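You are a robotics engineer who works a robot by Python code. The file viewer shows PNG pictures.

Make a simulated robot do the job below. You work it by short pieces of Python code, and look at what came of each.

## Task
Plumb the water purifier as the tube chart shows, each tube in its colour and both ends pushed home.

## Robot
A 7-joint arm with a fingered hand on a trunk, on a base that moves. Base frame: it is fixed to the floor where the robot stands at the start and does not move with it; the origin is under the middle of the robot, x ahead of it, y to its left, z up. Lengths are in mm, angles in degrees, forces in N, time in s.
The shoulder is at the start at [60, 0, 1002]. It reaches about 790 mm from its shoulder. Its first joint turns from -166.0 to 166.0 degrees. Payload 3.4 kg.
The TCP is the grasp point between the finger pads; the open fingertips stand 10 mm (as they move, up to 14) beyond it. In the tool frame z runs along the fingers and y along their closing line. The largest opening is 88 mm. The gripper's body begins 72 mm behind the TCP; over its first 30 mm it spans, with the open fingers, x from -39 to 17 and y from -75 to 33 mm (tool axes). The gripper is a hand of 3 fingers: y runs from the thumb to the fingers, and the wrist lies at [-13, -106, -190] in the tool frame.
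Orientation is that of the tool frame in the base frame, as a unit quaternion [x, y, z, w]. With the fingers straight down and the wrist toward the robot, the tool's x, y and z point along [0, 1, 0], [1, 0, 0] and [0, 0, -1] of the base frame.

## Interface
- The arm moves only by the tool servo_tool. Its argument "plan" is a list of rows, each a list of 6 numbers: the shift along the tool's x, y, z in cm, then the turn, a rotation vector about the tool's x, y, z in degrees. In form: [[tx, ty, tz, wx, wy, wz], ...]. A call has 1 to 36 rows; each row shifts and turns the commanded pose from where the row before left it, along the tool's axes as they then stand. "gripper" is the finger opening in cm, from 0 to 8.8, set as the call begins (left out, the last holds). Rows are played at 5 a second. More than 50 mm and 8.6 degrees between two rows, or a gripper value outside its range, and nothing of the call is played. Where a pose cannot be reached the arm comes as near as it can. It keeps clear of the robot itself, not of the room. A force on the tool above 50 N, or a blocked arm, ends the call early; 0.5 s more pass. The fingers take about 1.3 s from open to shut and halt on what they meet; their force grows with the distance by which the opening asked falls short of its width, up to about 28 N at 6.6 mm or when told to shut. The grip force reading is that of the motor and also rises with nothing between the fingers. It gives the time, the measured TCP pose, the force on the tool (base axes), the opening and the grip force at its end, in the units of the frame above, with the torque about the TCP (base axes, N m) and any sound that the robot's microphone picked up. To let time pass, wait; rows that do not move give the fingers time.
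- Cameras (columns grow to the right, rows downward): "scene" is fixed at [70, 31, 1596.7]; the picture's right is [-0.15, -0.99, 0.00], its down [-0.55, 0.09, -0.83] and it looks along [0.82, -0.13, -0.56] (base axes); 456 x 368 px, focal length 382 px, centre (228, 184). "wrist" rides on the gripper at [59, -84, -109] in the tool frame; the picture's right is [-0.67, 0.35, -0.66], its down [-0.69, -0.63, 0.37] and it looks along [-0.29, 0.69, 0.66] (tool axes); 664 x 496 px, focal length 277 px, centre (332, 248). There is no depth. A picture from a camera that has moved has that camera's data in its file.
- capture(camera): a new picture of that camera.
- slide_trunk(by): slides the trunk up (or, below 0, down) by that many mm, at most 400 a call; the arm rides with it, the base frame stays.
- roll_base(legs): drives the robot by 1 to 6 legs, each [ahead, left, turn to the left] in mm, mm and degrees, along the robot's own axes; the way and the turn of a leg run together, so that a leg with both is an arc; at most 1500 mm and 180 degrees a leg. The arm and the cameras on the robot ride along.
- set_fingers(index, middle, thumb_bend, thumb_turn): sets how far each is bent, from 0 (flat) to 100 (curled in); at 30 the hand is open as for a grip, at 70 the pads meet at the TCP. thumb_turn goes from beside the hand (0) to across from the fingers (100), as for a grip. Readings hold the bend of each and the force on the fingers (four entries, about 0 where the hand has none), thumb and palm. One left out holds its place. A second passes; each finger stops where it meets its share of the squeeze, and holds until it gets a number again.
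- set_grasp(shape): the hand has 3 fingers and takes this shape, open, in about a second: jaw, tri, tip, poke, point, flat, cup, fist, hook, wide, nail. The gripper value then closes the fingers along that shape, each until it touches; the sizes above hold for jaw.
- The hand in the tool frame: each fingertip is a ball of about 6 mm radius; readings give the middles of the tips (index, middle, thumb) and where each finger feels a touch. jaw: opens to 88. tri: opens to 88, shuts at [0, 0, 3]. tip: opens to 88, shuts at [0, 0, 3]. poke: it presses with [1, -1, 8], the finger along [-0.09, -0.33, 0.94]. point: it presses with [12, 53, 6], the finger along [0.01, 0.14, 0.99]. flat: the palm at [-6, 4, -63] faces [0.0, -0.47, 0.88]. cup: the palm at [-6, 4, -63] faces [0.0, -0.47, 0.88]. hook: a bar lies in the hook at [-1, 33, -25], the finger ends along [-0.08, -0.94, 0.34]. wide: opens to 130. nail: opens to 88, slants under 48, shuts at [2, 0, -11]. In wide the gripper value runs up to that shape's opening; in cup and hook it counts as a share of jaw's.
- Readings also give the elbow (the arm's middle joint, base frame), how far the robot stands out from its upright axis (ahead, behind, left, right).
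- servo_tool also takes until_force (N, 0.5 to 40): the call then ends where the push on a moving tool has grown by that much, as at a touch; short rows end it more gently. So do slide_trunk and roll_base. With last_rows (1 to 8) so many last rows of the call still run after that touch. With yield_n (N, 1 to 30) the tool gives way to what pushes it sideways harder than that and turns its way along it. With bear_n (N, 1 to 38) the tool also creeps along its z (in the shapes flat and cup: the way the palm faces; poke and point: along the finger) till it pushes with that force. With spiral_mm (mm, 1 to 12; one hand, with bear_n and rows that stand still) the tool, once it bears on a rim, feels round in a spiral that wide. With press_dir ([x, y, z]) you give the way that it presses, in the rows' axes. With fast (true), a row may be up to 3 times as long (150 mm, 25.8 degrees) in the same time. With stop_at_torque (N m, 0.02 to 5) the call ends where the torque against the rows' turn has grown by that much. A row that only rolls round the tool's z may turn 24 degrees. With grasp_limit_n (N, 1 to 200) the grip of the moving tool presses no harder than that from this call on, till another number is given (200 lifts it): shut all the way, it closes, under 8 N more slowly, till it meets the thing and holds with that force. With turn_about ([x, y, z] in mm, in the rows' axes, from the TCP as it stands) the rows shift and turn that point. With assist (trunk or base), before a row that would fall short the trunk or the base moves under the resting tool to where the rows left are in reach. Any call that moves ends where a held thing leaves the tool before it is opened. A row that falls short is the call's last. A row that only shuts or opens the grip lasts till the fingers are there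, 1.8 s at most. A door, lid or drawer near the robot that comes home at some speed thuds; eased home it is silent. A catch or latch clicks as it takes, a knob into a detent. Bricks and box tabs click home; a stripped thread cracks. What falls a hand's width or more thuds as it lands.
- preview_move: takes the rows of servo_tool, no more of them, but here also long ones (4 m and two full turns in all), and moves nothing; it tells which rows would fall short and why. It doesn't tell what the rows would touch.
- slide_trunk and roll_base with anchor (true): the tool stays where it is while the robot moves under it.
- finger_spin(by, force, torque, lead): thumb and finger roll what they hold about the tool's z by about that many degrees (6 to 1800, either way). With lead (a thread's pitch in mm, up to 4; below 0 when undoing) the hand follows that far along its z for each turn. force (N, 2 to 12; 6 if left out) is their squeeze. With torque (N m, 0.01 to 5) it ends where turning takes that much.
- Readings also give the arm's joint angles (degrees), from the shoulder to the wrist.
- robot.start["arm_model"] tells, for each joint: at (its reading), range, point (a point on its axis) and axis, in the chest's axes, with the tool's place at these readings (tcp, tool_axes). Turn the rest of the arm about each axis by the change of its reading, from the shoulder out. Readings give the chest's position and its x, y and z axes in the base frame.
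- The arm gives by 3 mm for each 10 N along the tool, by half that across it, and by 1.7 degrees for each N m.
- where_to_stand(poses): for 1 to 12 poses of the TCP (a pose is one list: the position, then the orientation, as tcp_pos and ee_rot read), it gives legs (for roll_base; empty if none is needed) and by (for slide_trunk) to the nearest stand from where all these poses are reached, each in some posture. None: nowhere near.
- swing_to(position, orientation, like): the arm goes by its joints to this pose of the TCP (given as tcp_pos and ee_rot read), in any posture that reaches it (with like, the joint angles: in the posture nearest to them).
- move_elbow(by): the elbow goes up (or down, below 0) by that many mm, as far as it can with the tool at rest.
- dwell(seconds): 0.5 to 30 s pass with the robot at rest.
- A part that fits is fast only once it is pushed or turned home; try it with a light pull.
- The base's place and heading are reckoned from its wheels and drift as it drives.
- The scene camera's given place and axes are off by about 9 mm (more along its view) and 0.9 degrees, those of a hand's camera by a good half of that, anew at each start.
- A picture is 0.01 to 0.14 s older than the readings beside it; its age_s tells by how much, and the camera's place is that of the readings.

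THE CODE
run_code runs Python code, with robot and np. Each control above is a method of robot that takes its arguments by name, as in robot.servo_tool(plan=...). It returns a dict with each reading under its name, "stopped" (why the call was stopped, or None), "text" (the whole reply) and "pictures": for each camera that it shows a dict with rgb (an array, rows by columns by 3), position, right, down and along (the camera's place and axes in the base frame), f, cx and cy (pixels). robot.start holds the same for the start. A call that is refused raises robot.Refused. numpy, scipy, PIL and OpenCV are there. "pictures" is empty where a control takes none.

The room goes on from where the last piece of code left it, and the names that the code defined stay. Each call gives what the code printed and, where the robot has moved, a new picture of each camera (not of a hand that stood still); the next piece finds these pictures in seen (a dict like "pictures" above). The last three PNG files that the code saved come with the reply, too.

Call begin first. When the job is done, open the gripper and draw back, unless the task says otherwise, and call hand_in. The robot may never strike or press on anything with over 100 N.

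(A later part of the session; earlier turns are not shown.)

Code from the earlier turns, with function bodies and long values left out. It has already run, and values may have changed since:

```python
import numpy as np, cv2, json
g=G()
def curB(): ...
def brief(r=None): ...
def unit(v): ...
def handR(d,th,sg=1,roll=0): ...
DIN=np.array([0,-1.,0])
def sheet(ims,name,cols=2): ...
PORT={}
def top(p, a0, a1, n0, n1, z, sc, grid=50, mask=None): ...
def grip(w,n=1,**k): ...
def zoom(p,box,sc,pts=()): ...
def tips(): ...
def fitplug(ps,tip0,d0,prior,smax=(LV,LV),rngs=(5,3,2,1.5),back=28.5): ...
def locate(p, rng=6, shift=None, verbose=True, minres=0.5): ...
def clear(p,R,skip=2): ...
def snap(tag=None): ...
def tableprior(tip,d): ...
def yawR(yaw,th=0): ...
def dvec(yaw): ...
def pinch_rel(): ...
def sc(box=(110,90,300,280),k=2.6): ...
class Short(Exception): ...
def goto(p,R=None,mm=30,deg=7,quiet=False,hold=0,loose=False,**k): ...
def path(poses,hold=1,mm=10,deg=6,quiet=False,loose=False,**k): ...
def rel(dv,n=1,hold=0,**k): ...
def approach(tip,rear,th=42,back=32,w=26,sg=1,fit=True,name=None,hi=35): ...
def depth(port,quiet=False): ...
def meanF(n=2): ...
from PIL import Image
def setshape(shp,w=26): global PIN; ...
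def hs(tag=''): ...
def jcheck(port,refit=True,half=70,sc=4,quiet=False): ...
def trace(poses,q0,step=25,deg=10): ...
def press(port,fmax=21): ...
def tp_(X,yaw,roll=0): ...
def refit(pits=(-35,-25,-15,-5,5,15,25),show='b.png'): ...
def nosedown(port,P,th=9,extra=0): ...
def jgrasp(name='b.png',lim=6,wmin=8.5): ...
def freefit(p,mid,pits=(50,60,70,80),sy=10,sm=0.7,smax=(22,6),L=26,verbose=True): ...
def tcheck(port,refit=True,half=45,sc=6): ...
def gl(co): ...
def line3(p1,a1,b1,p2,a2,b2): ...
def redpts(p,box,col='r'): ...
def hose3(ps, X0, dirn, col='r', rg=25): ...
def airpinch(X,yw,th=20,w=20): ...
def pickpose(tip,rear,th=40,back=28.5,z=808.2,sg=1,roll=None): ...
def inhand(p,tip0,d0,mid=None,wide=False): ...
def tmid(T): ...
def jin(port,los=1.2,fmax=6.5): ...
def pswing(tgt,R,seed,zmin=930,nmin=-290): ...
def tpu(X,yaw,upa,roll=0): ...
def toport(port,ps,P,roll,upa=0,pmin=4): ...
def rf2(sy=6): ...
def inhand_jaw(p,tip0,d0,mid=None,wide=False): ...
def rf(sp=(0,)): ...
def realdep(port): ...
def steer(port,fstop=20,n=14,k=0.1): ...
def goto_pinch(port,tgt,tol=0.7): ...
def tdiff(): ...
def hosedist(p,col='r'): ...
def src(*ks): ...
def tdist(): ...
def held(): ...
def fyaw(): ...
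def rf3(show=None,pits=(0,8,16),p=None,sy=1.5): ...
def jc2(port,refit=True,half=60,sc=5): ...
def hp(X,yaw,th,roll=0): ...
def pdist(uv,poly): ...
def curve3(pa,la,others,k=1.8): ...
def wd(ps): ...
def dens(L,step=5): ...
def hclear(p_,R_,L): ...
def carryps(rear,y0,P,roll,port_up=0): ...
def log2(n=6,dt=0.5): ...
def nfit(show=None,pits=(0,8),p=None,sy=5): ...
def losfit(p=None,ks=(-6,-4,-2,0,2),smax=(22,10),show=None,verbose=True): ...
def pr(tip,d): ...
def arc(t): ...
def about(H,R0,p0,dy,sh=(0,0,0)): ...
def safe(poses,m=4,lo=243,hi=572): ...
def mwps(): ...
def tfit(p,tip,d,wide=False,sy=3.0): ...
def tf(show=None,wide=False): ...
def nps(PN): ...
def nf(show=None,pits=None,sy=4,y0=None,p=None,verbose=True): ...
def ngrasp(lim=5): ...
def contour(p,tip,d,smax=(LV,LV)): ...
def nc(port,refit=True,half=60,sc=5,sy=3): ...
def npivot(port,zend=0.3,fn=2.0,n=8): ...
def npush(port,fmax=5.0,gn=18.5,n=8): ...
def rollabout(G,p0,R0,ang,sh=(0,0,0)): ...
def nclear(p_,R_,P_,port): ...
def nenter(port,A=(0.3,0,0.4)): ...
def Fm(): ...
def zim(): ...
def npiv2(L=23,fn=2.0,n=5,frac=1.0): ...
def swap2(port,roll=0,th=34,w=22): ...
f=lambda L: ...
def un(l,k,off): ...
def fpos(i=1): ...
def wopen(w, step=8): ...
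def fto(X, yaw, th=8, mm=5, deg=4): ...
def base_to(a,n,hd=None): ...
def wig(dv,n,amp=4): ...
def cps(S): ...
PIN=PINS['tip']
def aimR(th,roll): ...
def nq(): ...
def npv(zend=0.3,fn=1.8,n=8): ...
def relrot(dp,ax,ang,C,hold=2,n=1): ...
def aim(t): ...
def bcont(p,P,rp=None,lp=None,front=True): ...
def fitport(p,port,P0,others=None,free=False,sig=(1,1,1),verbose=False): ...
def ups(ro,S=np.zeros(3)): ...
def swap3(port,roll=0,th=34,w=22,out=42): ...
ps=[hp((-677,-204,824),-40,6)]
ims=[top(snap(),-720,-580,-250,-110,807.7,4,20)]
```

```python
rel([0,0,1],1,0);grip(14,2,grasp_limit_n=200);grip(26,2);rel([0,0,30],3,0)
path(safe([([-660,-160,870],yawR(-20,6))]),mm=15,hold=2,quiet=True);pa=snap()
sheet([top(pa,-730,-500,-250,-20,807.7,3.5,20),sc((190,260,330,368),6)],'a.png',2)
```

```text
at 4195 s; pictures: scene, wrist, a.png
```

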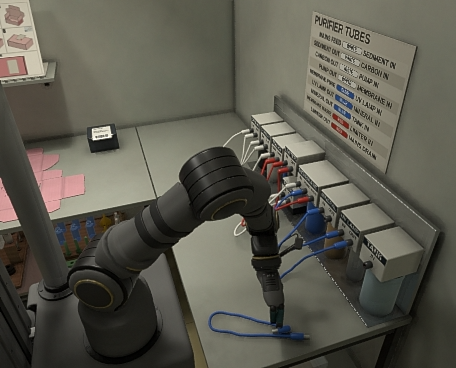

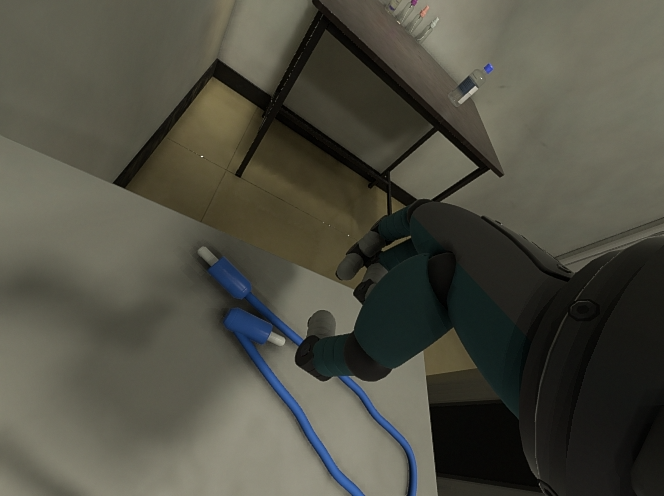

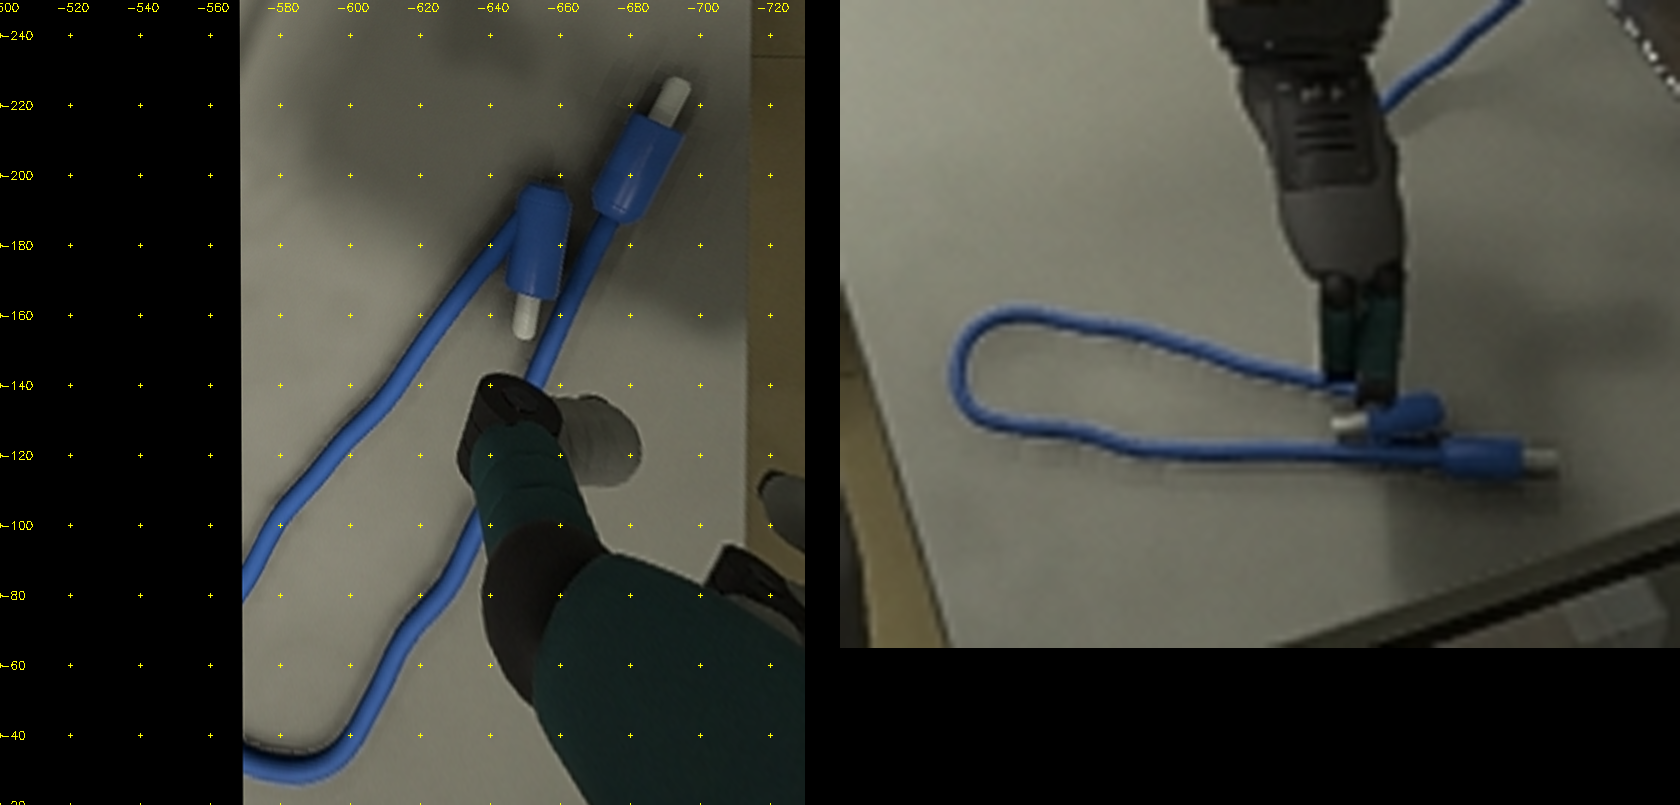

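```python
rel([0,0,40],2,0);setshape('tri',22);g.tip=np.array([24.,-1.2,10.5]);g.dir=unit([np.cos(np.radians(13.5)),-0.035,np.sin(np.radians(13.5))])
g.r=robot.roll_base(legs=[base_to(-705,215)],anchor=True);print(g.r['stopped']);brief()
PT_=PORT['Ti']+[-3,2.5,-0.3];ro=80
ps=[tpu([-685,-235,915],-12,0,ro*0.5),tpu([-672,-275,950],0,0,ro),tpu(PT_+[0,38,0],0,0,ro)]
Q,e2,m,dq=trace([curB()]+ps+[tpu(PT_+[0,-10,0],0,0,ro)],g.r['joint angles']);print(Q[-1].round(),round(e2,1),m.round(),round(dq),wd(ps),clear(*tpu(PT_+[0,-12,0],0,0,ro)))
path(safe(ps),mm=20,deg=7,hold=2);p=snap();P1,x,cp=fitport(p,'Ti',PT_,others=['Uo','Ui'],sig=(4,4,3),verbose=True);im0=zoom(p,(160,160,400,400),3,[(X_,0.2) for X_ in g.pX]);Ps=[P1]
for dv in ([0,24,0],[2,16,-3],[-2,12,2]):
    goto(*tpu(P1+dv,0,0,ro),mm=8,hold=2,quiet=True);p=snap();Ps.append(fitport(p,'Ti',P1,others=['Uo','Ui'],sig=(4,4,3),verbose=True)[0])
im1=zoom(p,(160,160,400,400),3,[(X_,0.2) for X_ in g.pX]);sheet([im0,im1],'a.png',2)
```

```text
None
t 4201.4 B [-658.1 -159.2  907.1] F [ 0.2 -0.2  0.8] w 20.9 ff 0.2 q [ 21.  40.  54. 118. 123. -82.  -2.] 
[ 62.  86.  85.  86. 132. -62. -64.] 0.0 [ 81.  32.  62.  16.  32.  36. 108.] 12 [304, 374, 419] (22.9, 3, 24)
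t 4204.9 B [-666.  -300.9  961.7] F [ 1.   0.  -0.2] w 20.9 ff 0.0 q [ 70.  76.  78. 100. 143. -53. -68.] 
fitport ['Ti', 'Uo', 'Ui'] [-663.1 -364.9  959.9] [0.1 0. ] 27.2 66 of 66
fitport ['Ti', 'Uo', 'Ui'] [-663.  -364.1  960.3] [0.1 0.1] 28.7 65 of 66
fitport ['Ti', 'Uo', 'Ui'] [-662.4 -364.6  960.3] [0.1 0. ] 23.1 64 of 66
fitport ['Ti', 'Uo', 'Ui'] [-662.8 -363.8  960.7] [0.1 0. ] 11.8 48 of 48
at 4208 s; pictures: scene, wrist, a.png
```

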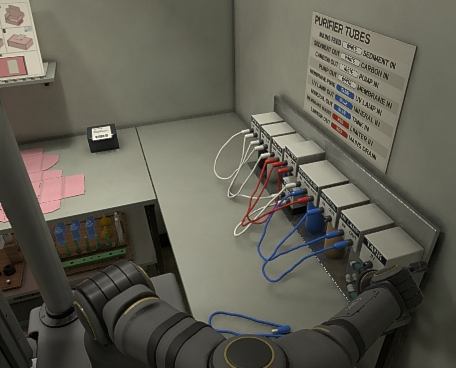

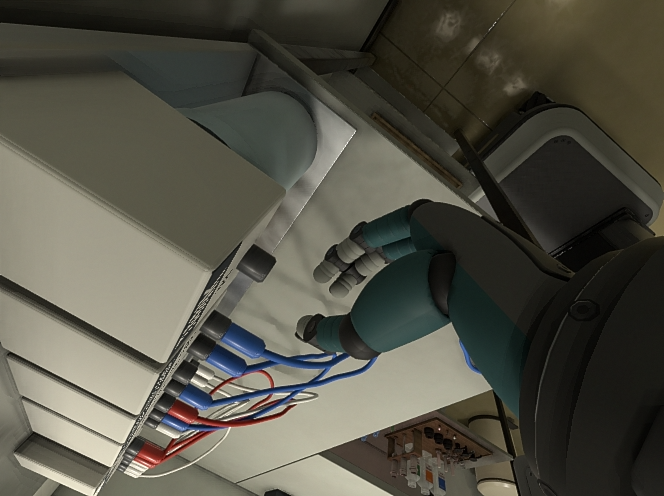

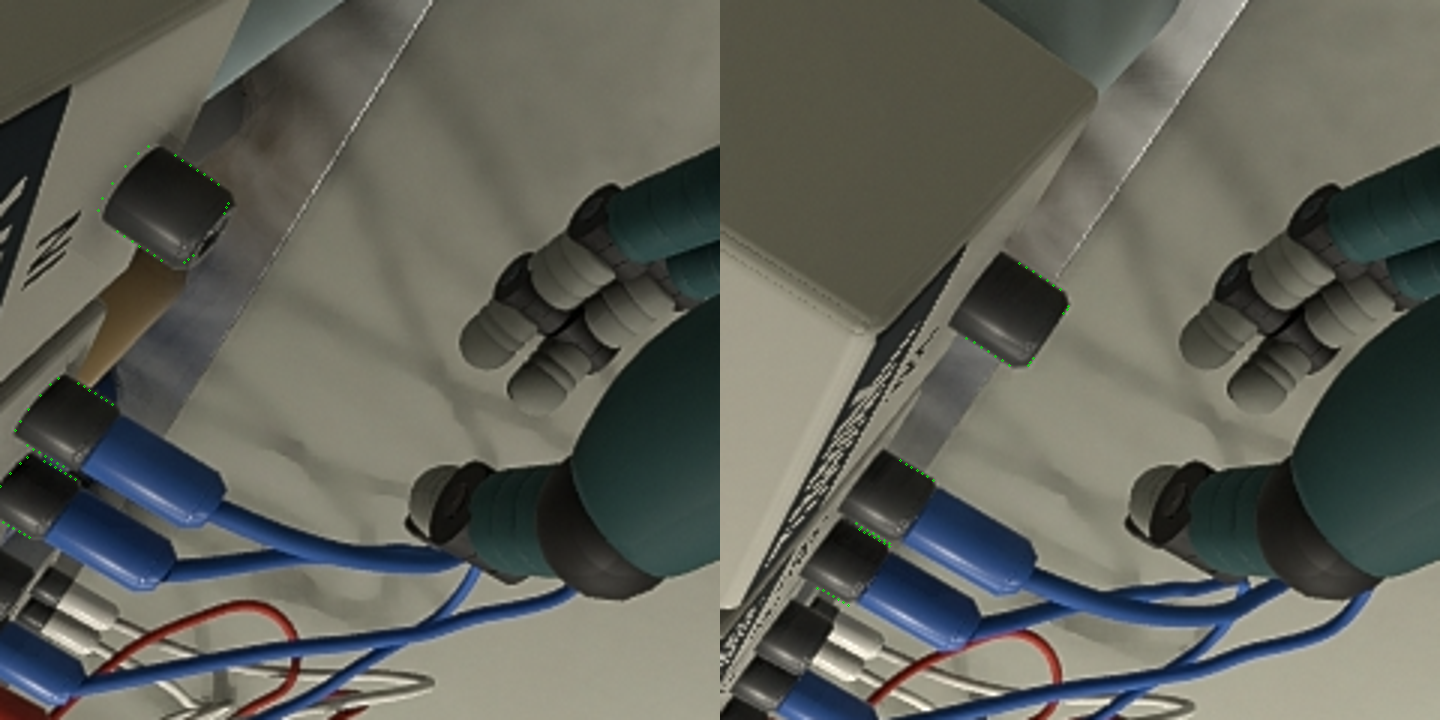

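```python
PT_=np.array([-663.2,-364.2,960.4])
path(safe([tpu(PT_+[0,60,0],0,0,ro),tpu([-685,-235,915],-15,0,30),tpu([-693,-227,870],-25,0,0)]),mm=20,deg=7,hold=2,quiet=True)
pb=snap();tp,d,c=fitplug([pb],np.array([-694,-226,807.7]),dvec(-25),tableprior,smax=(22,8),rngs=(8,4,2,1.5));print(tp,d,c)
try: im=approach(tp,tp-d*44,th=11,back=25.5,name='c.png',hi=25,w=22)
except Short as e: print(e)
print(g.pl[0],np.degrees(np.arctan2(g.pl[1][0],-g.pl[1][1])))
```

```text
[-696.1 -225.5  807.7] [-0.5 -0.9 -0. ] 5.181820210640892
clear (31.1, 13, 39) (29.8, 13, 39)
t 4213.2 B [-684.4 -202.3  823.9] F [ 0.4 -0.4 -0.4] w 20.9 ff 0.0 q [ 12.  57.  40. 105. 114. -80.   7.] 
fit [-696.  -225.6  807.7] [-27.7 -50.1  -0. ] 5.2
[-696.  -225.6  807.7] -28.95651732438522
at 4213 s; pictures: scene, wrist, c.png
```

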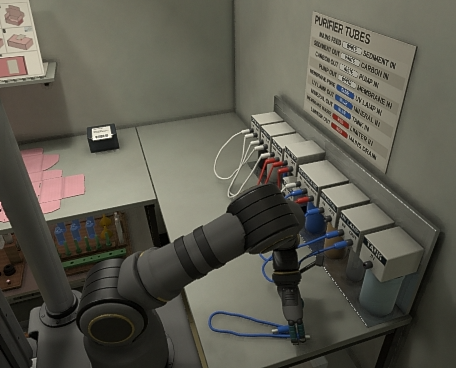

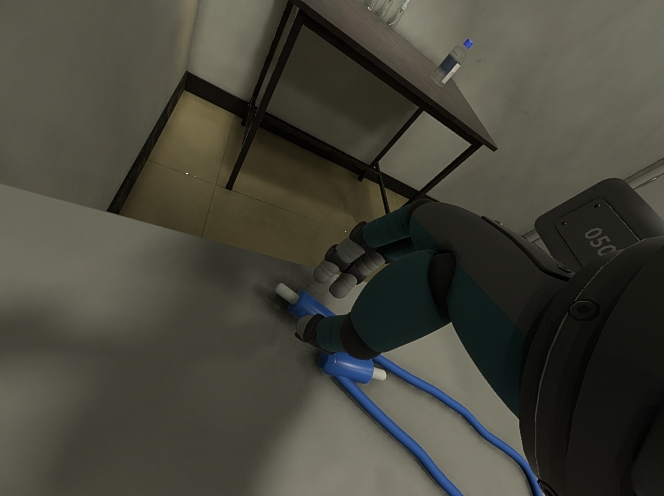

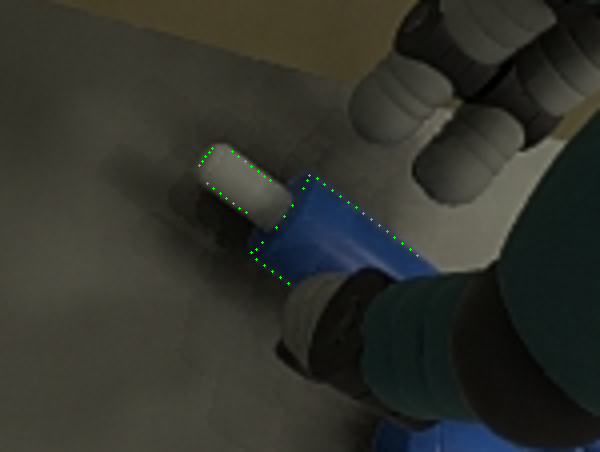

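```python
jgrasp(lim=8,wmin=4);print(held(),tdist())
if held():
    ps=[tpu([-692,-228,835],-26,3,32),tpu([-684,-234,858],-20,5,60),tpu([-677,-242,880],-14,5,80)]
    path(safe(ps),mm=20,deg=8,hold=1,quiet=True);im=tf();im0=sc((200,220,410,368),3.2)
    if held() and g.c<18:
        path(safe([tpu([-668,-275,945],-5,3,80),tpu(PT_+[0,32,0],0,2,80)]),mm=20,deg=8,hold=1,quiet=True);hs();im=tf();g.jyaw=g.dir[1];g.P=PT_.copy();g.P0=PT_.copy()
        if held():
            goto(*tpu(PT_+[0,11,0],0,2,80),mm=10,deg=5,hold=1,quiet=True);im2=jcheck('Ti');sheet([im0,im,im2],'a.png',3)
```

```text
[ 1.2 -0.1  0.3] [810.1 807.4 807.1]
down t 4216.0 w 21.4 ff 0.0 [0.0, 0.0, 0.0, 0.0, 1.2] touch [None, None, [-5.6, -18.8, 10.2]] tips [7.9, 15.4, 3.5] [-0.8, -17.3, 3.6] stopped in row 7: the force on the tool changed by as much as was asked; the commanded pose now lies on the row's line, as far along as the tool got
shut t 4217.4 w 11.7 ff 7.6 [4.1, 3.2, 0.0, 0.1, 7.1] touch [[8.2, 6.4, 4.0], [-6.9, 7.5, 3.5], [0.1, -6.8, 2.1]] tips [8.5, 11.9, 2.9] [0.3, -11.3, 2.8] 
on table: tip [25.3 -0.1  8.6] pitch 10.7 yaw -0.6 c 10.0
touch [ 7.4  6.8  2.7 -7.2  8.1  2.7  0.  -6.8  1.8] yaw -5.1 mid [0.1 0.3 2.3] axis there [-0.2  0.2  3.7]
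inhand [25.6 -0.4  8.1] 9.8 c 11.2 w 11.6 ff 7.9
True 24.1
tf [25.7 -2.4  4.7] pitch 2.2 yaw -5.5 fyaw -0.3 c 10.5 td 24.1 w 11.7 [3.7, 2.9, 0.0, 0.0, 6.5] t 4222.3
 t 4224.3 w 11.7 ff 7.6 [3.3, 3.1, 0.1, 0.0, 6.5] touch [[7.7, 6.8, 3.3], [-7.3, 8.0, 2.8], [0.6, -7.5, 2.2]] tips [8.5, 11.9, 2.9] [-0.2, -12.2, 1.9] 
tf [25.8 -2.8  5.1] pitch 3.9 yaw -6.2 fyaw -0.3 c 8.8 td 24.1 w 11.7 [3.3, 3.1, 0.1, 0.0, 6.5] t 4224.3
off [ 2.  12.3  0.3] dir [2.  2.2] | hand [25.3 -3.2  6.3] 5.7 c 12.6 | P [-663.5 -362.4  960.3] 1.2 | F [-0.4  0.8  0. ] ff 7.5 w 10.0
at 4227 s; pictures: scene, wrist, b.png
```

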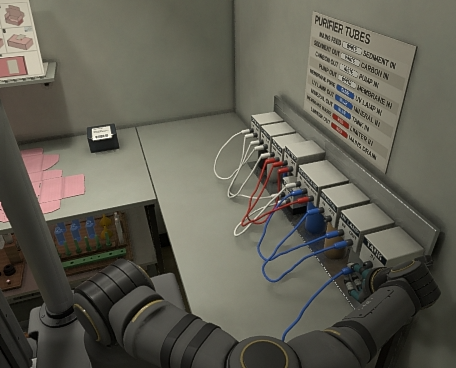

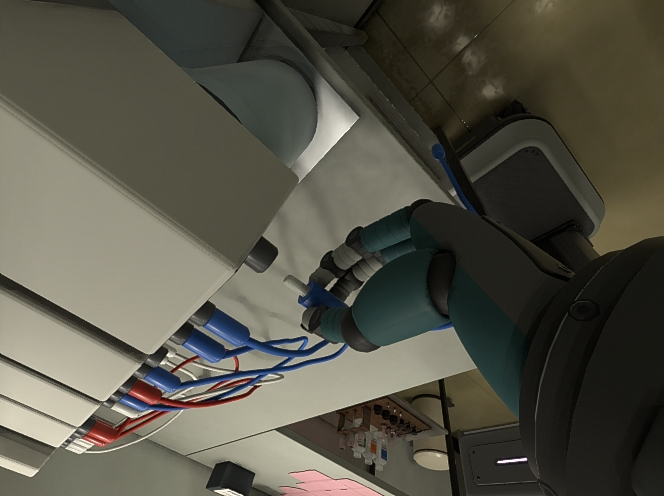

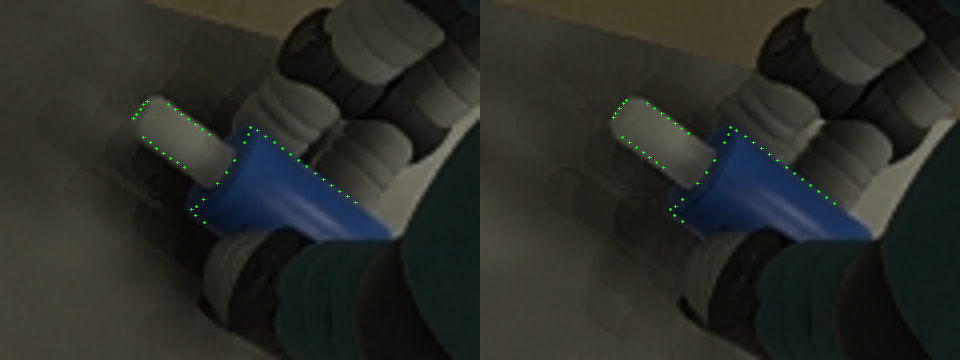

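```python
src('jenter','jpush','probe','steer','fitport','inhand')
im=jcheck('Ti');Image.fromarray(im).save('a.png')
p=robot.capture(camera='scene')['pictures']['scene'];Image.fromarray(p['rgb']).resize((912,736),Image.LANCZOS).save('b.png')
p=snap();Image.fromarray(p['rgb']).resize((1328,992),Image.LANCZOS).save('c.png')
```

```text
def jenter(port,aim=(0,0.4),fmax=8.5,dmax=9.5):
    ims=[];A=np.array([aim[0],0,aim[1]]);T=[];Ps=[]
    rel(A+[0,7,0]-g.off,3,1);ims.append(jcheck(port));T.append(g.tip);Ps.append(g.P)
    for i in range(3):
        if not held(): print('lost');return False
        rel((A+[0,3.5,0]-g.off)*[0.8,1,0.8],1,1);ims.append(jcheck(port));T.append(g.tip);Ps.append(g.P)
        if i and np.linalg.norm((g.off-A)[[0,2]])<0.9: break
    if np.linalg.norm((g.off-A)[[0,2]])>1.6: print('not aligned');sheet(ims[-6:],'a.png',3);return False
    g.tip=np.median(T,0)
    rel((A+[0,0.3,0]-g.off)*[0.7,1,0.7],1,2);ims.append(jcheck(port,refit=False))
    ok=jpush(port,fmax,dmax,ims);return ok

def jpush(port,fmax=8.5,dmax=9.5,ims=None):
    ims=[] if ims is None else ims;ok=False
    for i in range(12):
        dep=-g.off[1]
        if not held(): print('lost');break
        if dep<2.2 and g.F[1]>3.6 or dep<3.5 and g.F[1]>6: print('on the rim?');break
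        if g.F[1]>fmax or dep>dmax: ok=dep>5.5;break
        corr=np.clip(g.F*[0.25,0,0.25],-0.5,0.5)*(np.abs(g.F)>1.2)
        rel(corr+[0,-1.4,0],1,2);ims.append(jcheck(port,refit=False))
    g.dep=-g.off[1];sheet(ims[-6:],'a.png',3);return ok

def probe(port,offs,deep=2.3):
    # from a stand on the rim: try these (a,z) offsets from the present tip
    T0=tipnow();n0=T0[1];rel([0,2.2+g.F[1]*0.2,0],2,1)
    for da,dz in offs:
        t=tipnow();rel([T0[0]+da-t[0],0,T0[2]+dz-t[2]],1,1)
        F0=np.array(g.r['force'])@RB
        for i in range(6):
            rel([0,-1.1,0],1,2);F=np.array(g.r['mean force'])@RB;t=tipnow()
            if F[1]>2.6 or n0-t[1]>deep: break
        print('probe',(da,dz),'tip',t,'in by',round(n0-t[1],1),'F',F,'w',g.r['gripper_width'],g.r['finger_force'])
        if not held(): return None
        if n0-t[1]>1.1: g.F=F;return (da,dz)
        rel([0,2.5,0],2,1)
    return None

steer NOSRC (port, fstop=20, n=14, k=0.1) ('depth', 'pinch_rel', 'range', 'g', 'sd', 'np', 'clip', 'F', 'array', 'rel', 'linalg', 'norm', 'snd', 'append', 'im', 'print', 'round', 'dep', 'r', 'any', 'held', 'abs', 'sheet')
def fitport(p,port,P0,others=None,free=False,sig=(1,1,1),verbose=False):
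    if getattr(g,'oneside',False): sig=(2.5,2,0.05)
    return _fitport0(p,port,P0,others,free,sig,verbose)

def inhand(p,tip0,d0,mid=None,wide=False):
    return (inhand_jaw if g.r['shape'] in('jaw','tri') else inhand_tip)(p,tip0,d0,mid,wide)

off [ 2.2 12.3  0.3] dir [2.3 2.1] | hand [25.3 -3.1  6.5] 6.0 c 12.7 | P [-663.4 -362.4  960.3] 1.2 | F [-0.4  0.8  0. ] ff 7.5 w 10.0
at 4227 s; pictures: a.png, b.png, c.png
```

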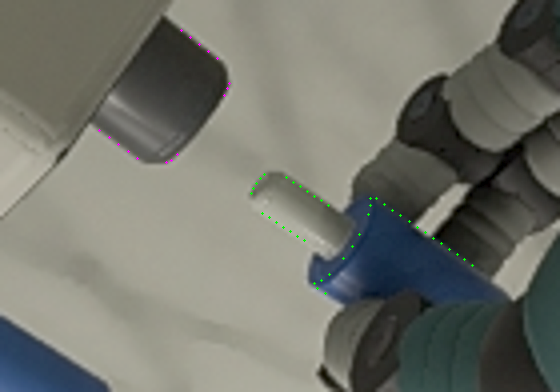

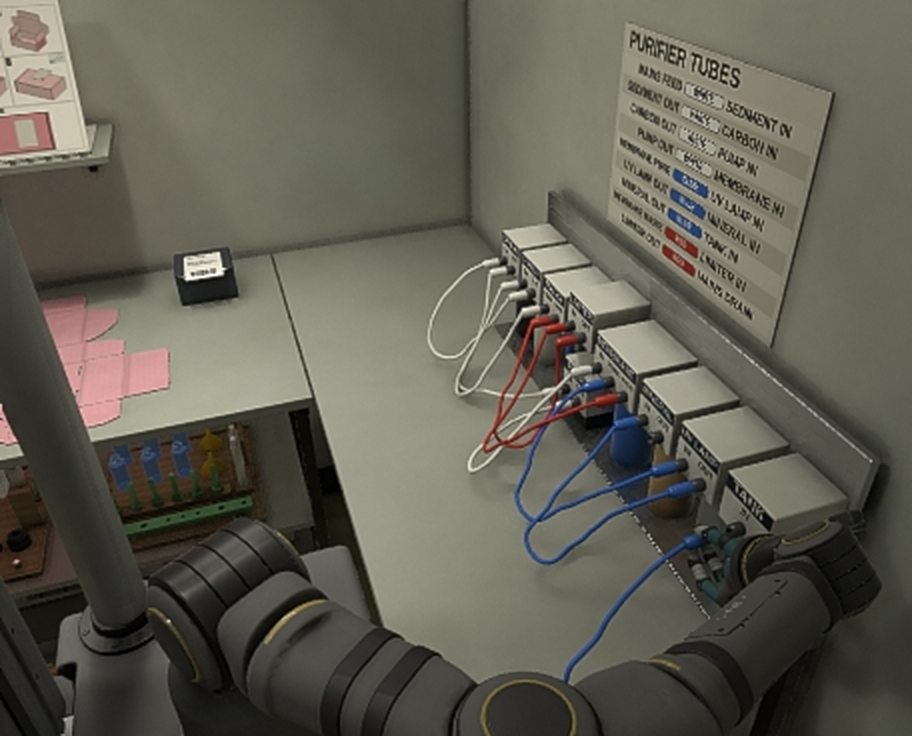

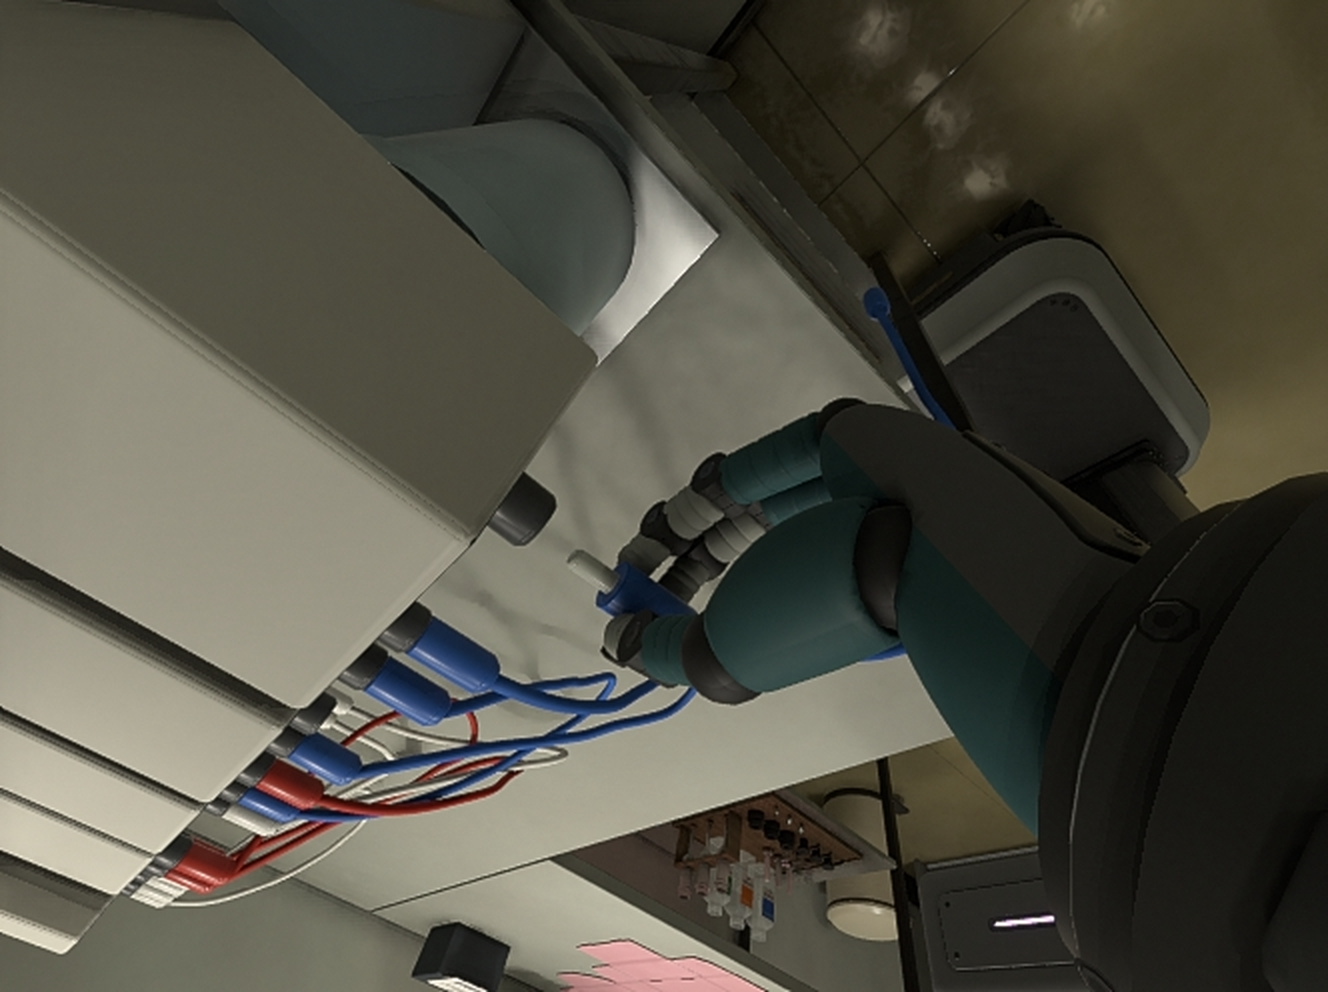

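```python
ok=jin('Ti',los=1.0,fmax=6.5);print(ok,g.dep,g.F)
```

```text
off [0.2 6.5 1.4] dir [2.3 2.2] | hand [25.4 -3.1  6.5] 6.0 c 13.8 | P [-663.  -363.8  960.6] 0.7 | F [ 0.2  0.2 -0.2] ff 7.9 w 10.1 
off [-2.   3.4  0.6] dir [0.9 2. ] | hand [25.8 -3.   5.9] 4.6 c 13.3 | P [-663.8 -362.6  960.8] 1.1 | F [-0.4 -0.3 -0.3] ff 7.9 w 10.1 
off [-0.5  3.2 -0.4] dir [0.5 2.4] | hand [25.8 -3.1  5.7] 4.2 c 12.4 | P [-663.4 -363.4  960.3] 0.6 | F [-0.2 -0.4 -0.1] ff 7.9 w 10.1 
off [-1.7  3.4  1.8] dir [0.7 2.5] | hand [25.8 -3.2  5.8] 4.4 c 12.0 | P [-662.8 -362.9  961.4] 0.9 | F [ 0.3  0.1 -0.6] ff 8.0 w 10.1 
off [-0.1  0.7  0.1] dir [0.8 2.4] | hand [25.8 -3.1  5.9] 4.4 c 0 | P [-663.6 -363.3  960.5] 0.8 | F [-0.2 -0.2 -0.5] ff 8.2 w 10.1 
off [-0.7 -1.   0.3] dir [0.8 2.4] | hand [25.8 -3.1  5.9] 4.4 c 0 | P [-663.  -364.   960.6] 0.4 | F [-0.1  0.2 -0.5] ff 8.1 w 10.1 
off [-0.2 -1.5 -1. ] dir [0.8 2.4] | hand [25.8 -3.1  5.9] 4.4 c 0 | P [-663.3 -363.7  960.5] 1.1 | F [-0.2  0.2  0.3] ff 8.2 w 10.4 
off [-0.4 -3.5  0.3] dir [0.8 2.4] | hand [25.8 -3.1  5.9] 4.4 c 0 | P [-663.3 -364.4  960.2] 0.5 | F [-0.4  1.9 -1.1] ff 7.9 w 10.5 
off [ 0.4 -4.5 -0.4] dir [0.8 2.4] | hand [25.8 -3.1  5.9] 4.4 c 0 | P [-663.3 -363.9  960.5] 0.8 | F [-0.5  3.1 -1.1] ff 7.4 w 10.5 
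off [ 0.3 -5.4  0. ] dir [0.9 2.4] | hand [25.8 -3.1  5.9] 4.4 c 0 | P [-662.7 -364.8  960.5] 0.5 | F [-0.5  4.2 -1.6] ff 7.9 w 10.5 
off [ 0.  -5.8 -0.2] dir [0.9 2.5] | hand [25.8 -3.1  5.9] 4.4 c 0 | P [-662.8 -364.8  960.4] 1.3 | F [-0.5  4.7 -1.4] ff 7.7 w 10.5 
off [ 1.3 -7.5 -0.2] dir [0.9 2.5] | hand [25.8 -3.1  5.9] 4.4 c 0 | P [-663.8 -363.   960.4] 4.3 | F [-0.   3.5 -0.9] ff 7.8 w 10.5 
off [ 1.7 -7.5 -0.4] dir [0.9 2.5] | hand [25.8 -3.1  5.9] 4.4 c 0 | P [-663.7 -363.5  960.2] 1.8 | F [-0.5  5.7 -1.1] ff 8.1 w 10.5 
off [-1.8 -9.1 -3. ] dir [1.1 2.4] | hand [25.8 -3.1  5.9] 4.4 c 0 | P [-661.9 -363.7  962.1] 2.1 | F [-0.4  6.  -1.6] ff 8.3 w 10.5 
off [ 1.6 -9.1 -1.2] dir [0.9 2.4] | hand [25.8 -3.1  5.9] 4.4 c 0 | P [-663.1 -364.4  960.4] 0.8 | F [-0.2  7.6 -0.7] ff 8.8 w 10.5 
True 9.13718904623471 [-0.2  7.6 -0.7]
at 4239 s; pictures: scene, wrist, a.png
```

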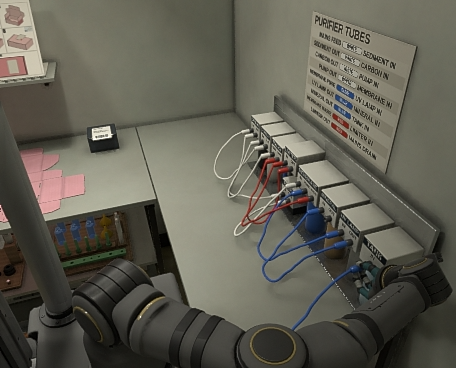

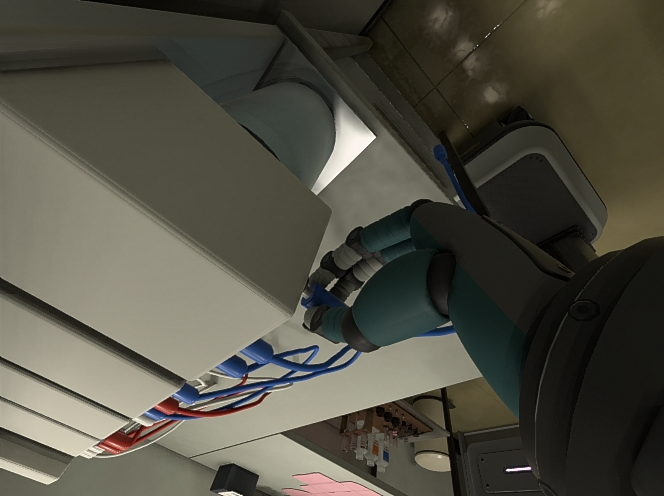

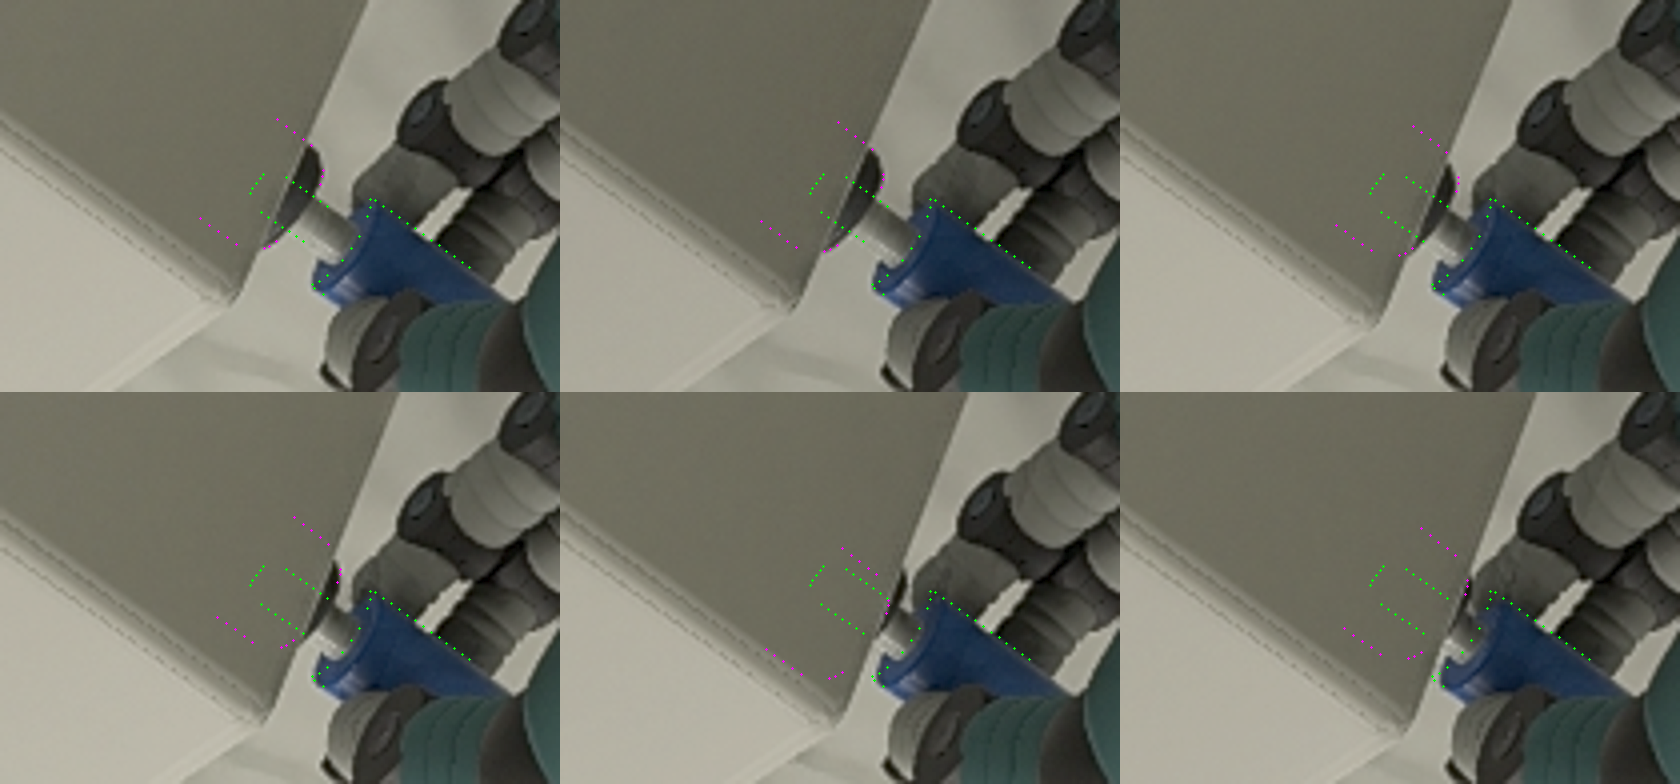

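```python
g.P=np.array([-663.2,-364.0,960.5])
R=handR(DIN,34,1,5)
print(wd([(g.P+[0,65,65],R),(g.P+[0.5,24,0]-R@PIN,R)]))
swap3('Ti',5,34);print(g.dep,g.sdir)
```

```text
[370, 399]
open 34.1 [0.0, 0.0, 0.1, 0.0, 0.0]
locate: too few 0
P [-663.1 -362.8  960.9] False
seat [ 0.1 -7.  -0.1] [ -1.2 -57.3  -0.3] 8.0
6.975781620260534 [-0. -1. -0.]
at 4252 s; pictures: scene, wrist, b.png
```

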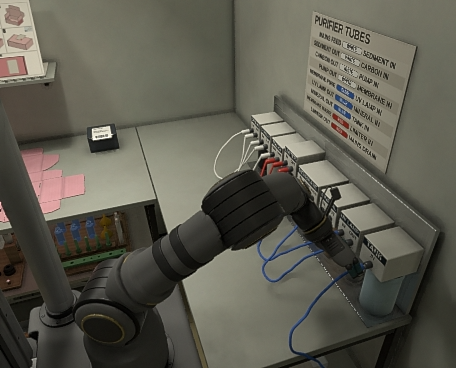

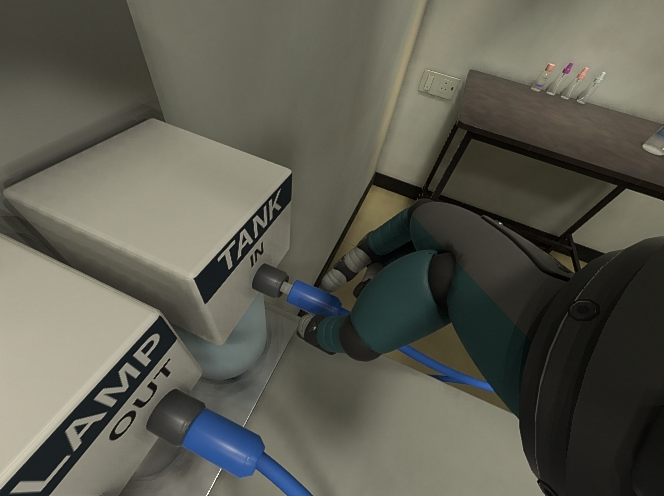

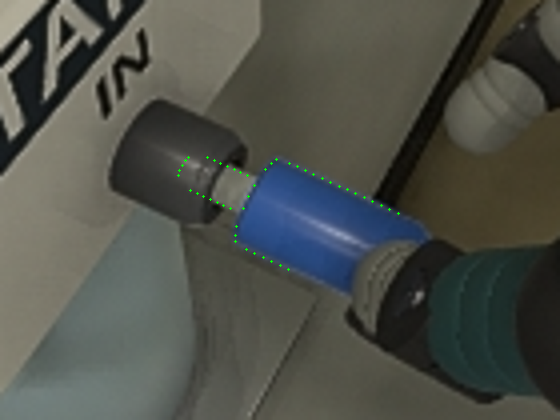

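```python
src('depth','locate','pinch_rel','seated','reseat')
p=snap();print(fitport(p,'Ti',g.P,sig=(1.5,1.5,1.5)),pinch_rel())
```

```text
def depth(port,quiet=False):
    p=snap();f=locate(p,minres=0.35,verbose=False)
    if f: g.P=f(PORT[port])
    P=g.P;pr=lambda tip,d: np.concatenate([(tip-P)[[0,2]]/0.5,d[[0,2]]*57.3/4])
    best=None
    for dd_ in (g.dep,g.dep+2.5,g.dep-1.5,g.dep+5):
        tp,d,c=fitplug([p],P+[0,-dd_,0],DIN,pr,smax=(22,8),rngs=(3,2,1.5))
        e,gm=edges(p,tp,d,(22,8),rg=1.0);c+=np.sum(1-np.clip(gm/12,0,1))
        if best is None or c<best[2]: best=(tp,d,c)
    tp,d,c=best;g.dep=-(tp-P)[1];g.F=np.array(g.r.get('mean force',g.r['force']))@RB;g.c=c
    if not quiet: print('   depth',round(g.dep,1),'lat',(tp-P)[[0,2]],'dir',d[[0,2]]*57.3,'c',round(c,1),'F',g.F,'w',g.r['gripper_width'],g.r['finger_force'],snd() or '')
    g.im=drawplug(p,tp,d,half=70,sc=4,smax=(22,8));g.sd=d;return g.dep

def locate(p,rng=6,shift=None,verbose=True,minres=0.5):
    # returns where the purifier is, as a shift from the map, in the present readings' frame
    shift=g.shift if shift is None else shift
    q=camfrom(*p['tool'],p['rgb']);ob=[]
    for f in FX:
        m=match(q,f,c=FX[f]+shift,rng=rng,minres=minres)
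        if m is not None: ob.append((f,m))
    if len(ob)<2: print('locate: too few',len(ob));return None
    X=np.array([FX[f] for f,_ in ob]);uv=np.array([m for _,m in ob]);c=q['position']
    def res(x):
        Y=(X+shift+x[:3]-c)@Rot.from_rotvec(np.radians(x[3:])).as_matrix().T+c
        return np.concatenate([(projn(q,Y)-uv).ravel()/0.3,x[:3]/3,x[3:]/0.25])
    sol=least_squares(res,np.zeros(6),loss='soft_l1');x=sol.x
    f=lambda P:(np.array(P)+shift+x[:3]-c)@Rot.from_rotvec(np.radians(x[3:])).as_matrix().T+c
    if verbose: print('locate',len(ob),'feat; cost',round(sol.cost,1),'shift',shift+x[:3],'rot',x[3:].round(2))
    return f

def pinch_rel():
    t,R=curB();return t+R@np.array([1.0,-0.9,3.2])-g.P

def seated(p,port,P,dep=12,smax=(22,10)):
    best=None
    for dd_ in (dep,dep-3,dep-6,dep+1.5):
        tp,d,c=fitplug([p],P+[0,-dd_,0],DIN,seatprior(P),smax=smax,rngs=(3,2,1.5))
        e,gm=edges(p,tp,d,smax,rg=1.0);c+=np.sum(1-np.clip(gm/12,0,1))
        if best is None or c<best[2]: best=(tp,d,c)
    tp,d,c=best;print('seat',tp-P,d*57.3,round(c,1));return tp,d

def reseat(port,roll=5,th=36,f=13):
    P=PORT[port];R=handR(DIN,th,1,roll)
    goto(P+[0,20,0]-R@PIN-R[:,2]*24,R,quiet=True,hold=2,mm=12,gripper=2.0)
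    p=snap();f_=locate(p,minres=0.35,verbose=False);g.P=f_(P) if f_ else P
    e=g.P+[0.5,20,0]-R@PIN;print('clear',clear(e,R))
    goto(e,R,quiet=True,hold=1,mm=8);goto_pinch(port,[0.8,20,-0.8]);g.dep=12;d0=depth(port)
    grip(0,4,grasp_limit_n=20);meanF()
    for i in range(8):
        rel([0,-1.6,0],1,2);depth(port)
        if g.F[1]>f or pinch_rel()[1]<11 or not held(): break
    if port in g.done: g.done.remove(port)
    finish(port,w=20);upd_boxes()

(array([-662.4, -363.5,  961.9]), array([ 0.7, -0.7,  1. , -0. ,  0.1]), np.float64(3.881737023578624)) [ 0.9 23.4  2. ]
at 4252 s; pictures: none, as the robot has not moved
```

```python
locate0=locate
def locate(p,*a,**k):
    f=locate0(p,*a,**k) if not getattr(g,'fb',None) else None
    if f is None and getattr(g,'fb',None):
        P,x,c=fitport(p,g.fb,g.Pfb,sig=(1.2,1.2,1.2))
        if c<15: return lambda _:P
    return f
g.fb='Ti';g.Pfb=np.array([-662.9,-363.3,961.2])
goto_pinch('Ti',[0.7,32.5-g.dep,-1.0]);print(g.P);grip(0,4,grasp_limit_n=20);print(tdist(),meanF());depth('Ti');Image.fromarray(g.im).save('a.png')
```

```text
pinch at [ 0.1 25.4 -1.2]
[-663.  -363.7  961.8]
21.6 [-1.1  0.4 -0.2]
   depth 7.3 lat [-0.1 -0.1] dir [-1.7  1.7] c 7.6 F [-1.1  0.4 -0.2] w 11.6 20.3
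at 4255 s; pictures: scene, wrist, a.png
```

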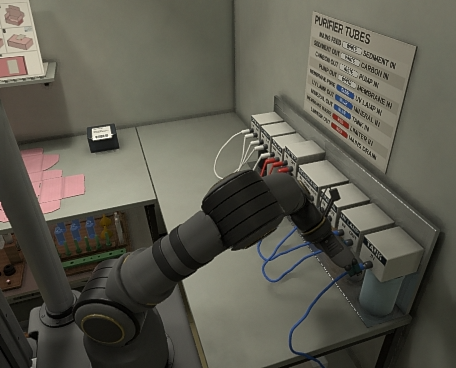

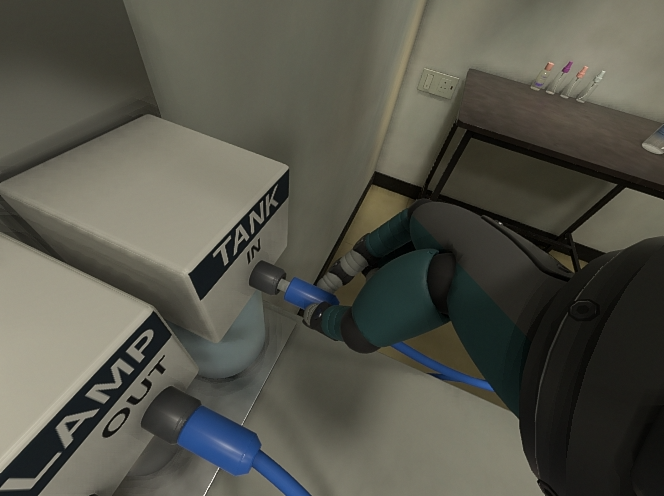

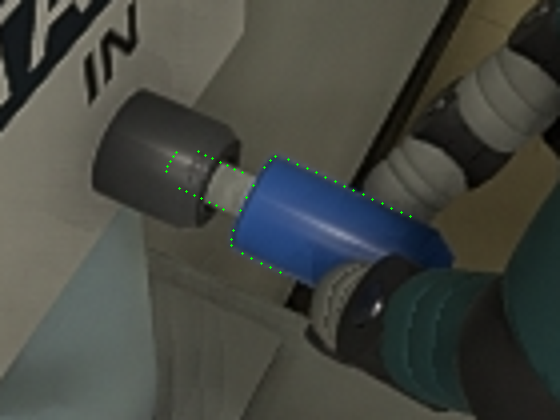

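```python
ok=press('Ti');print(ok,g.dep)
```

```text
[-1.5  1.3  0. ]
   depth 7.6 lat [-0.1 -0. ] dir [-0.9  3.1] c 7.8 F [-1.5  1.3  0. ] w 11.0 19.8 
  dep 7.5 dir [-0.7  2. ] F [-1.1  3.6  0.1] pinch [-0.2 25.3 -0.8] w 11.4 20.3 
  dep 7.6 dir [-0.   2.1] F [-0.6  6.  -0.1] pinch [-0.2 25.  -0.7] w 11.4 20.1 
  dep 7.6 dir [1.  0.9] F [0.  9.1 0.1] pinch [-0.6 24.3  0.4] w 11.4 19.4 
   depth 7.7 lat [ 0.  -0.1] dir [0.1 1.6] c 8.0 F [1.2 8.7 1.1] w 10.6 28.3 
  dep 8.1 dir [0.5 2.2] F [ 0.3 11.   0.7] pinch [-0.6 23.2  0.4] w 10.6 27.6 
  dep 8.2 dir [0.1 2.2] F [ 0.  11.4  1.8] pinch [-0.6 23.   0.3] w 10.4 28.2 
  dep 8.5 dir [-0.1 -0. ] F [-0.  13.1  0.5] pinch [-0.2 22.2  1.8] w 10.3 27.9 
False 8.547272560470276
at 4262 s; pictures: scene, wrist, a.png
```

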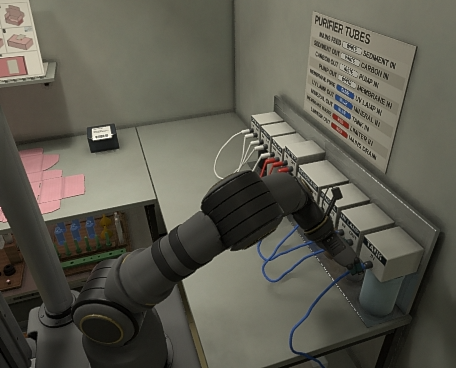

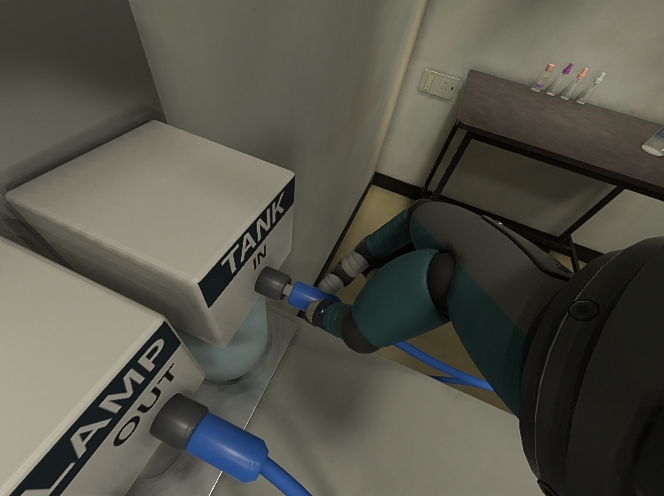

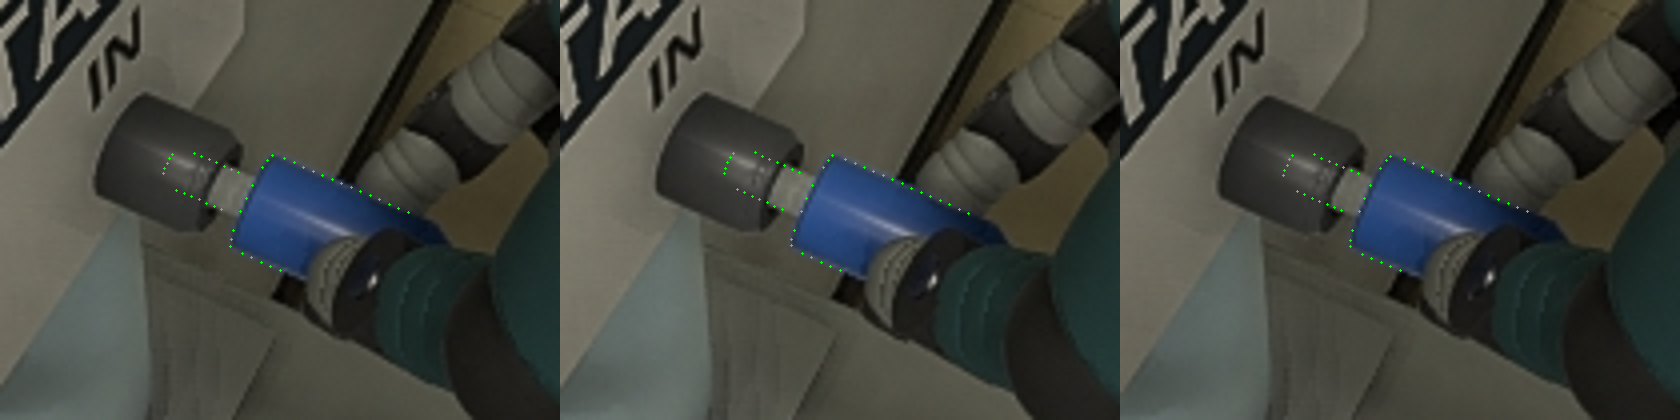

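```python
print(tdist(),g.r['finger forces'])
rel([0,g.F[1]*0.42,0],3,1);print(meanF());grip(20,3,grasp_limit_n=200)
depth('Ti')
goto_pinch('Ti',[0.4,32.5-g.dep,-1.9]);print(g.P);grip(0,4,grasp_limit_n=20);print(tdist(),meanF());depth('Ti');Image.fromarray(g.im).save('a.png')
```

```text
17.2 [22.6, 0.1, 0.1, 0.0, 23.5, 0.0]
[-0.1  5.6 -0. ]
   depth 8.7 lat [ 0.  -0.2] dir [-1.3  0.7] c 9.8 F [-0.1  0.8  0.1] w 20.6 0.1 
pinch at [-0.2 23.4 -1.7]
[-661.7 -362.7  961.5]
20.2 [-0.   0.3 -0.1]
   depth 8.5 lat [ 0.  -0.2] dir [-0.4 -0.1] c 8.2 F [-0.   0.3 -0.1] w 11.5 20.3
at 4271 s; pictures: scene, wrist, a.png
```

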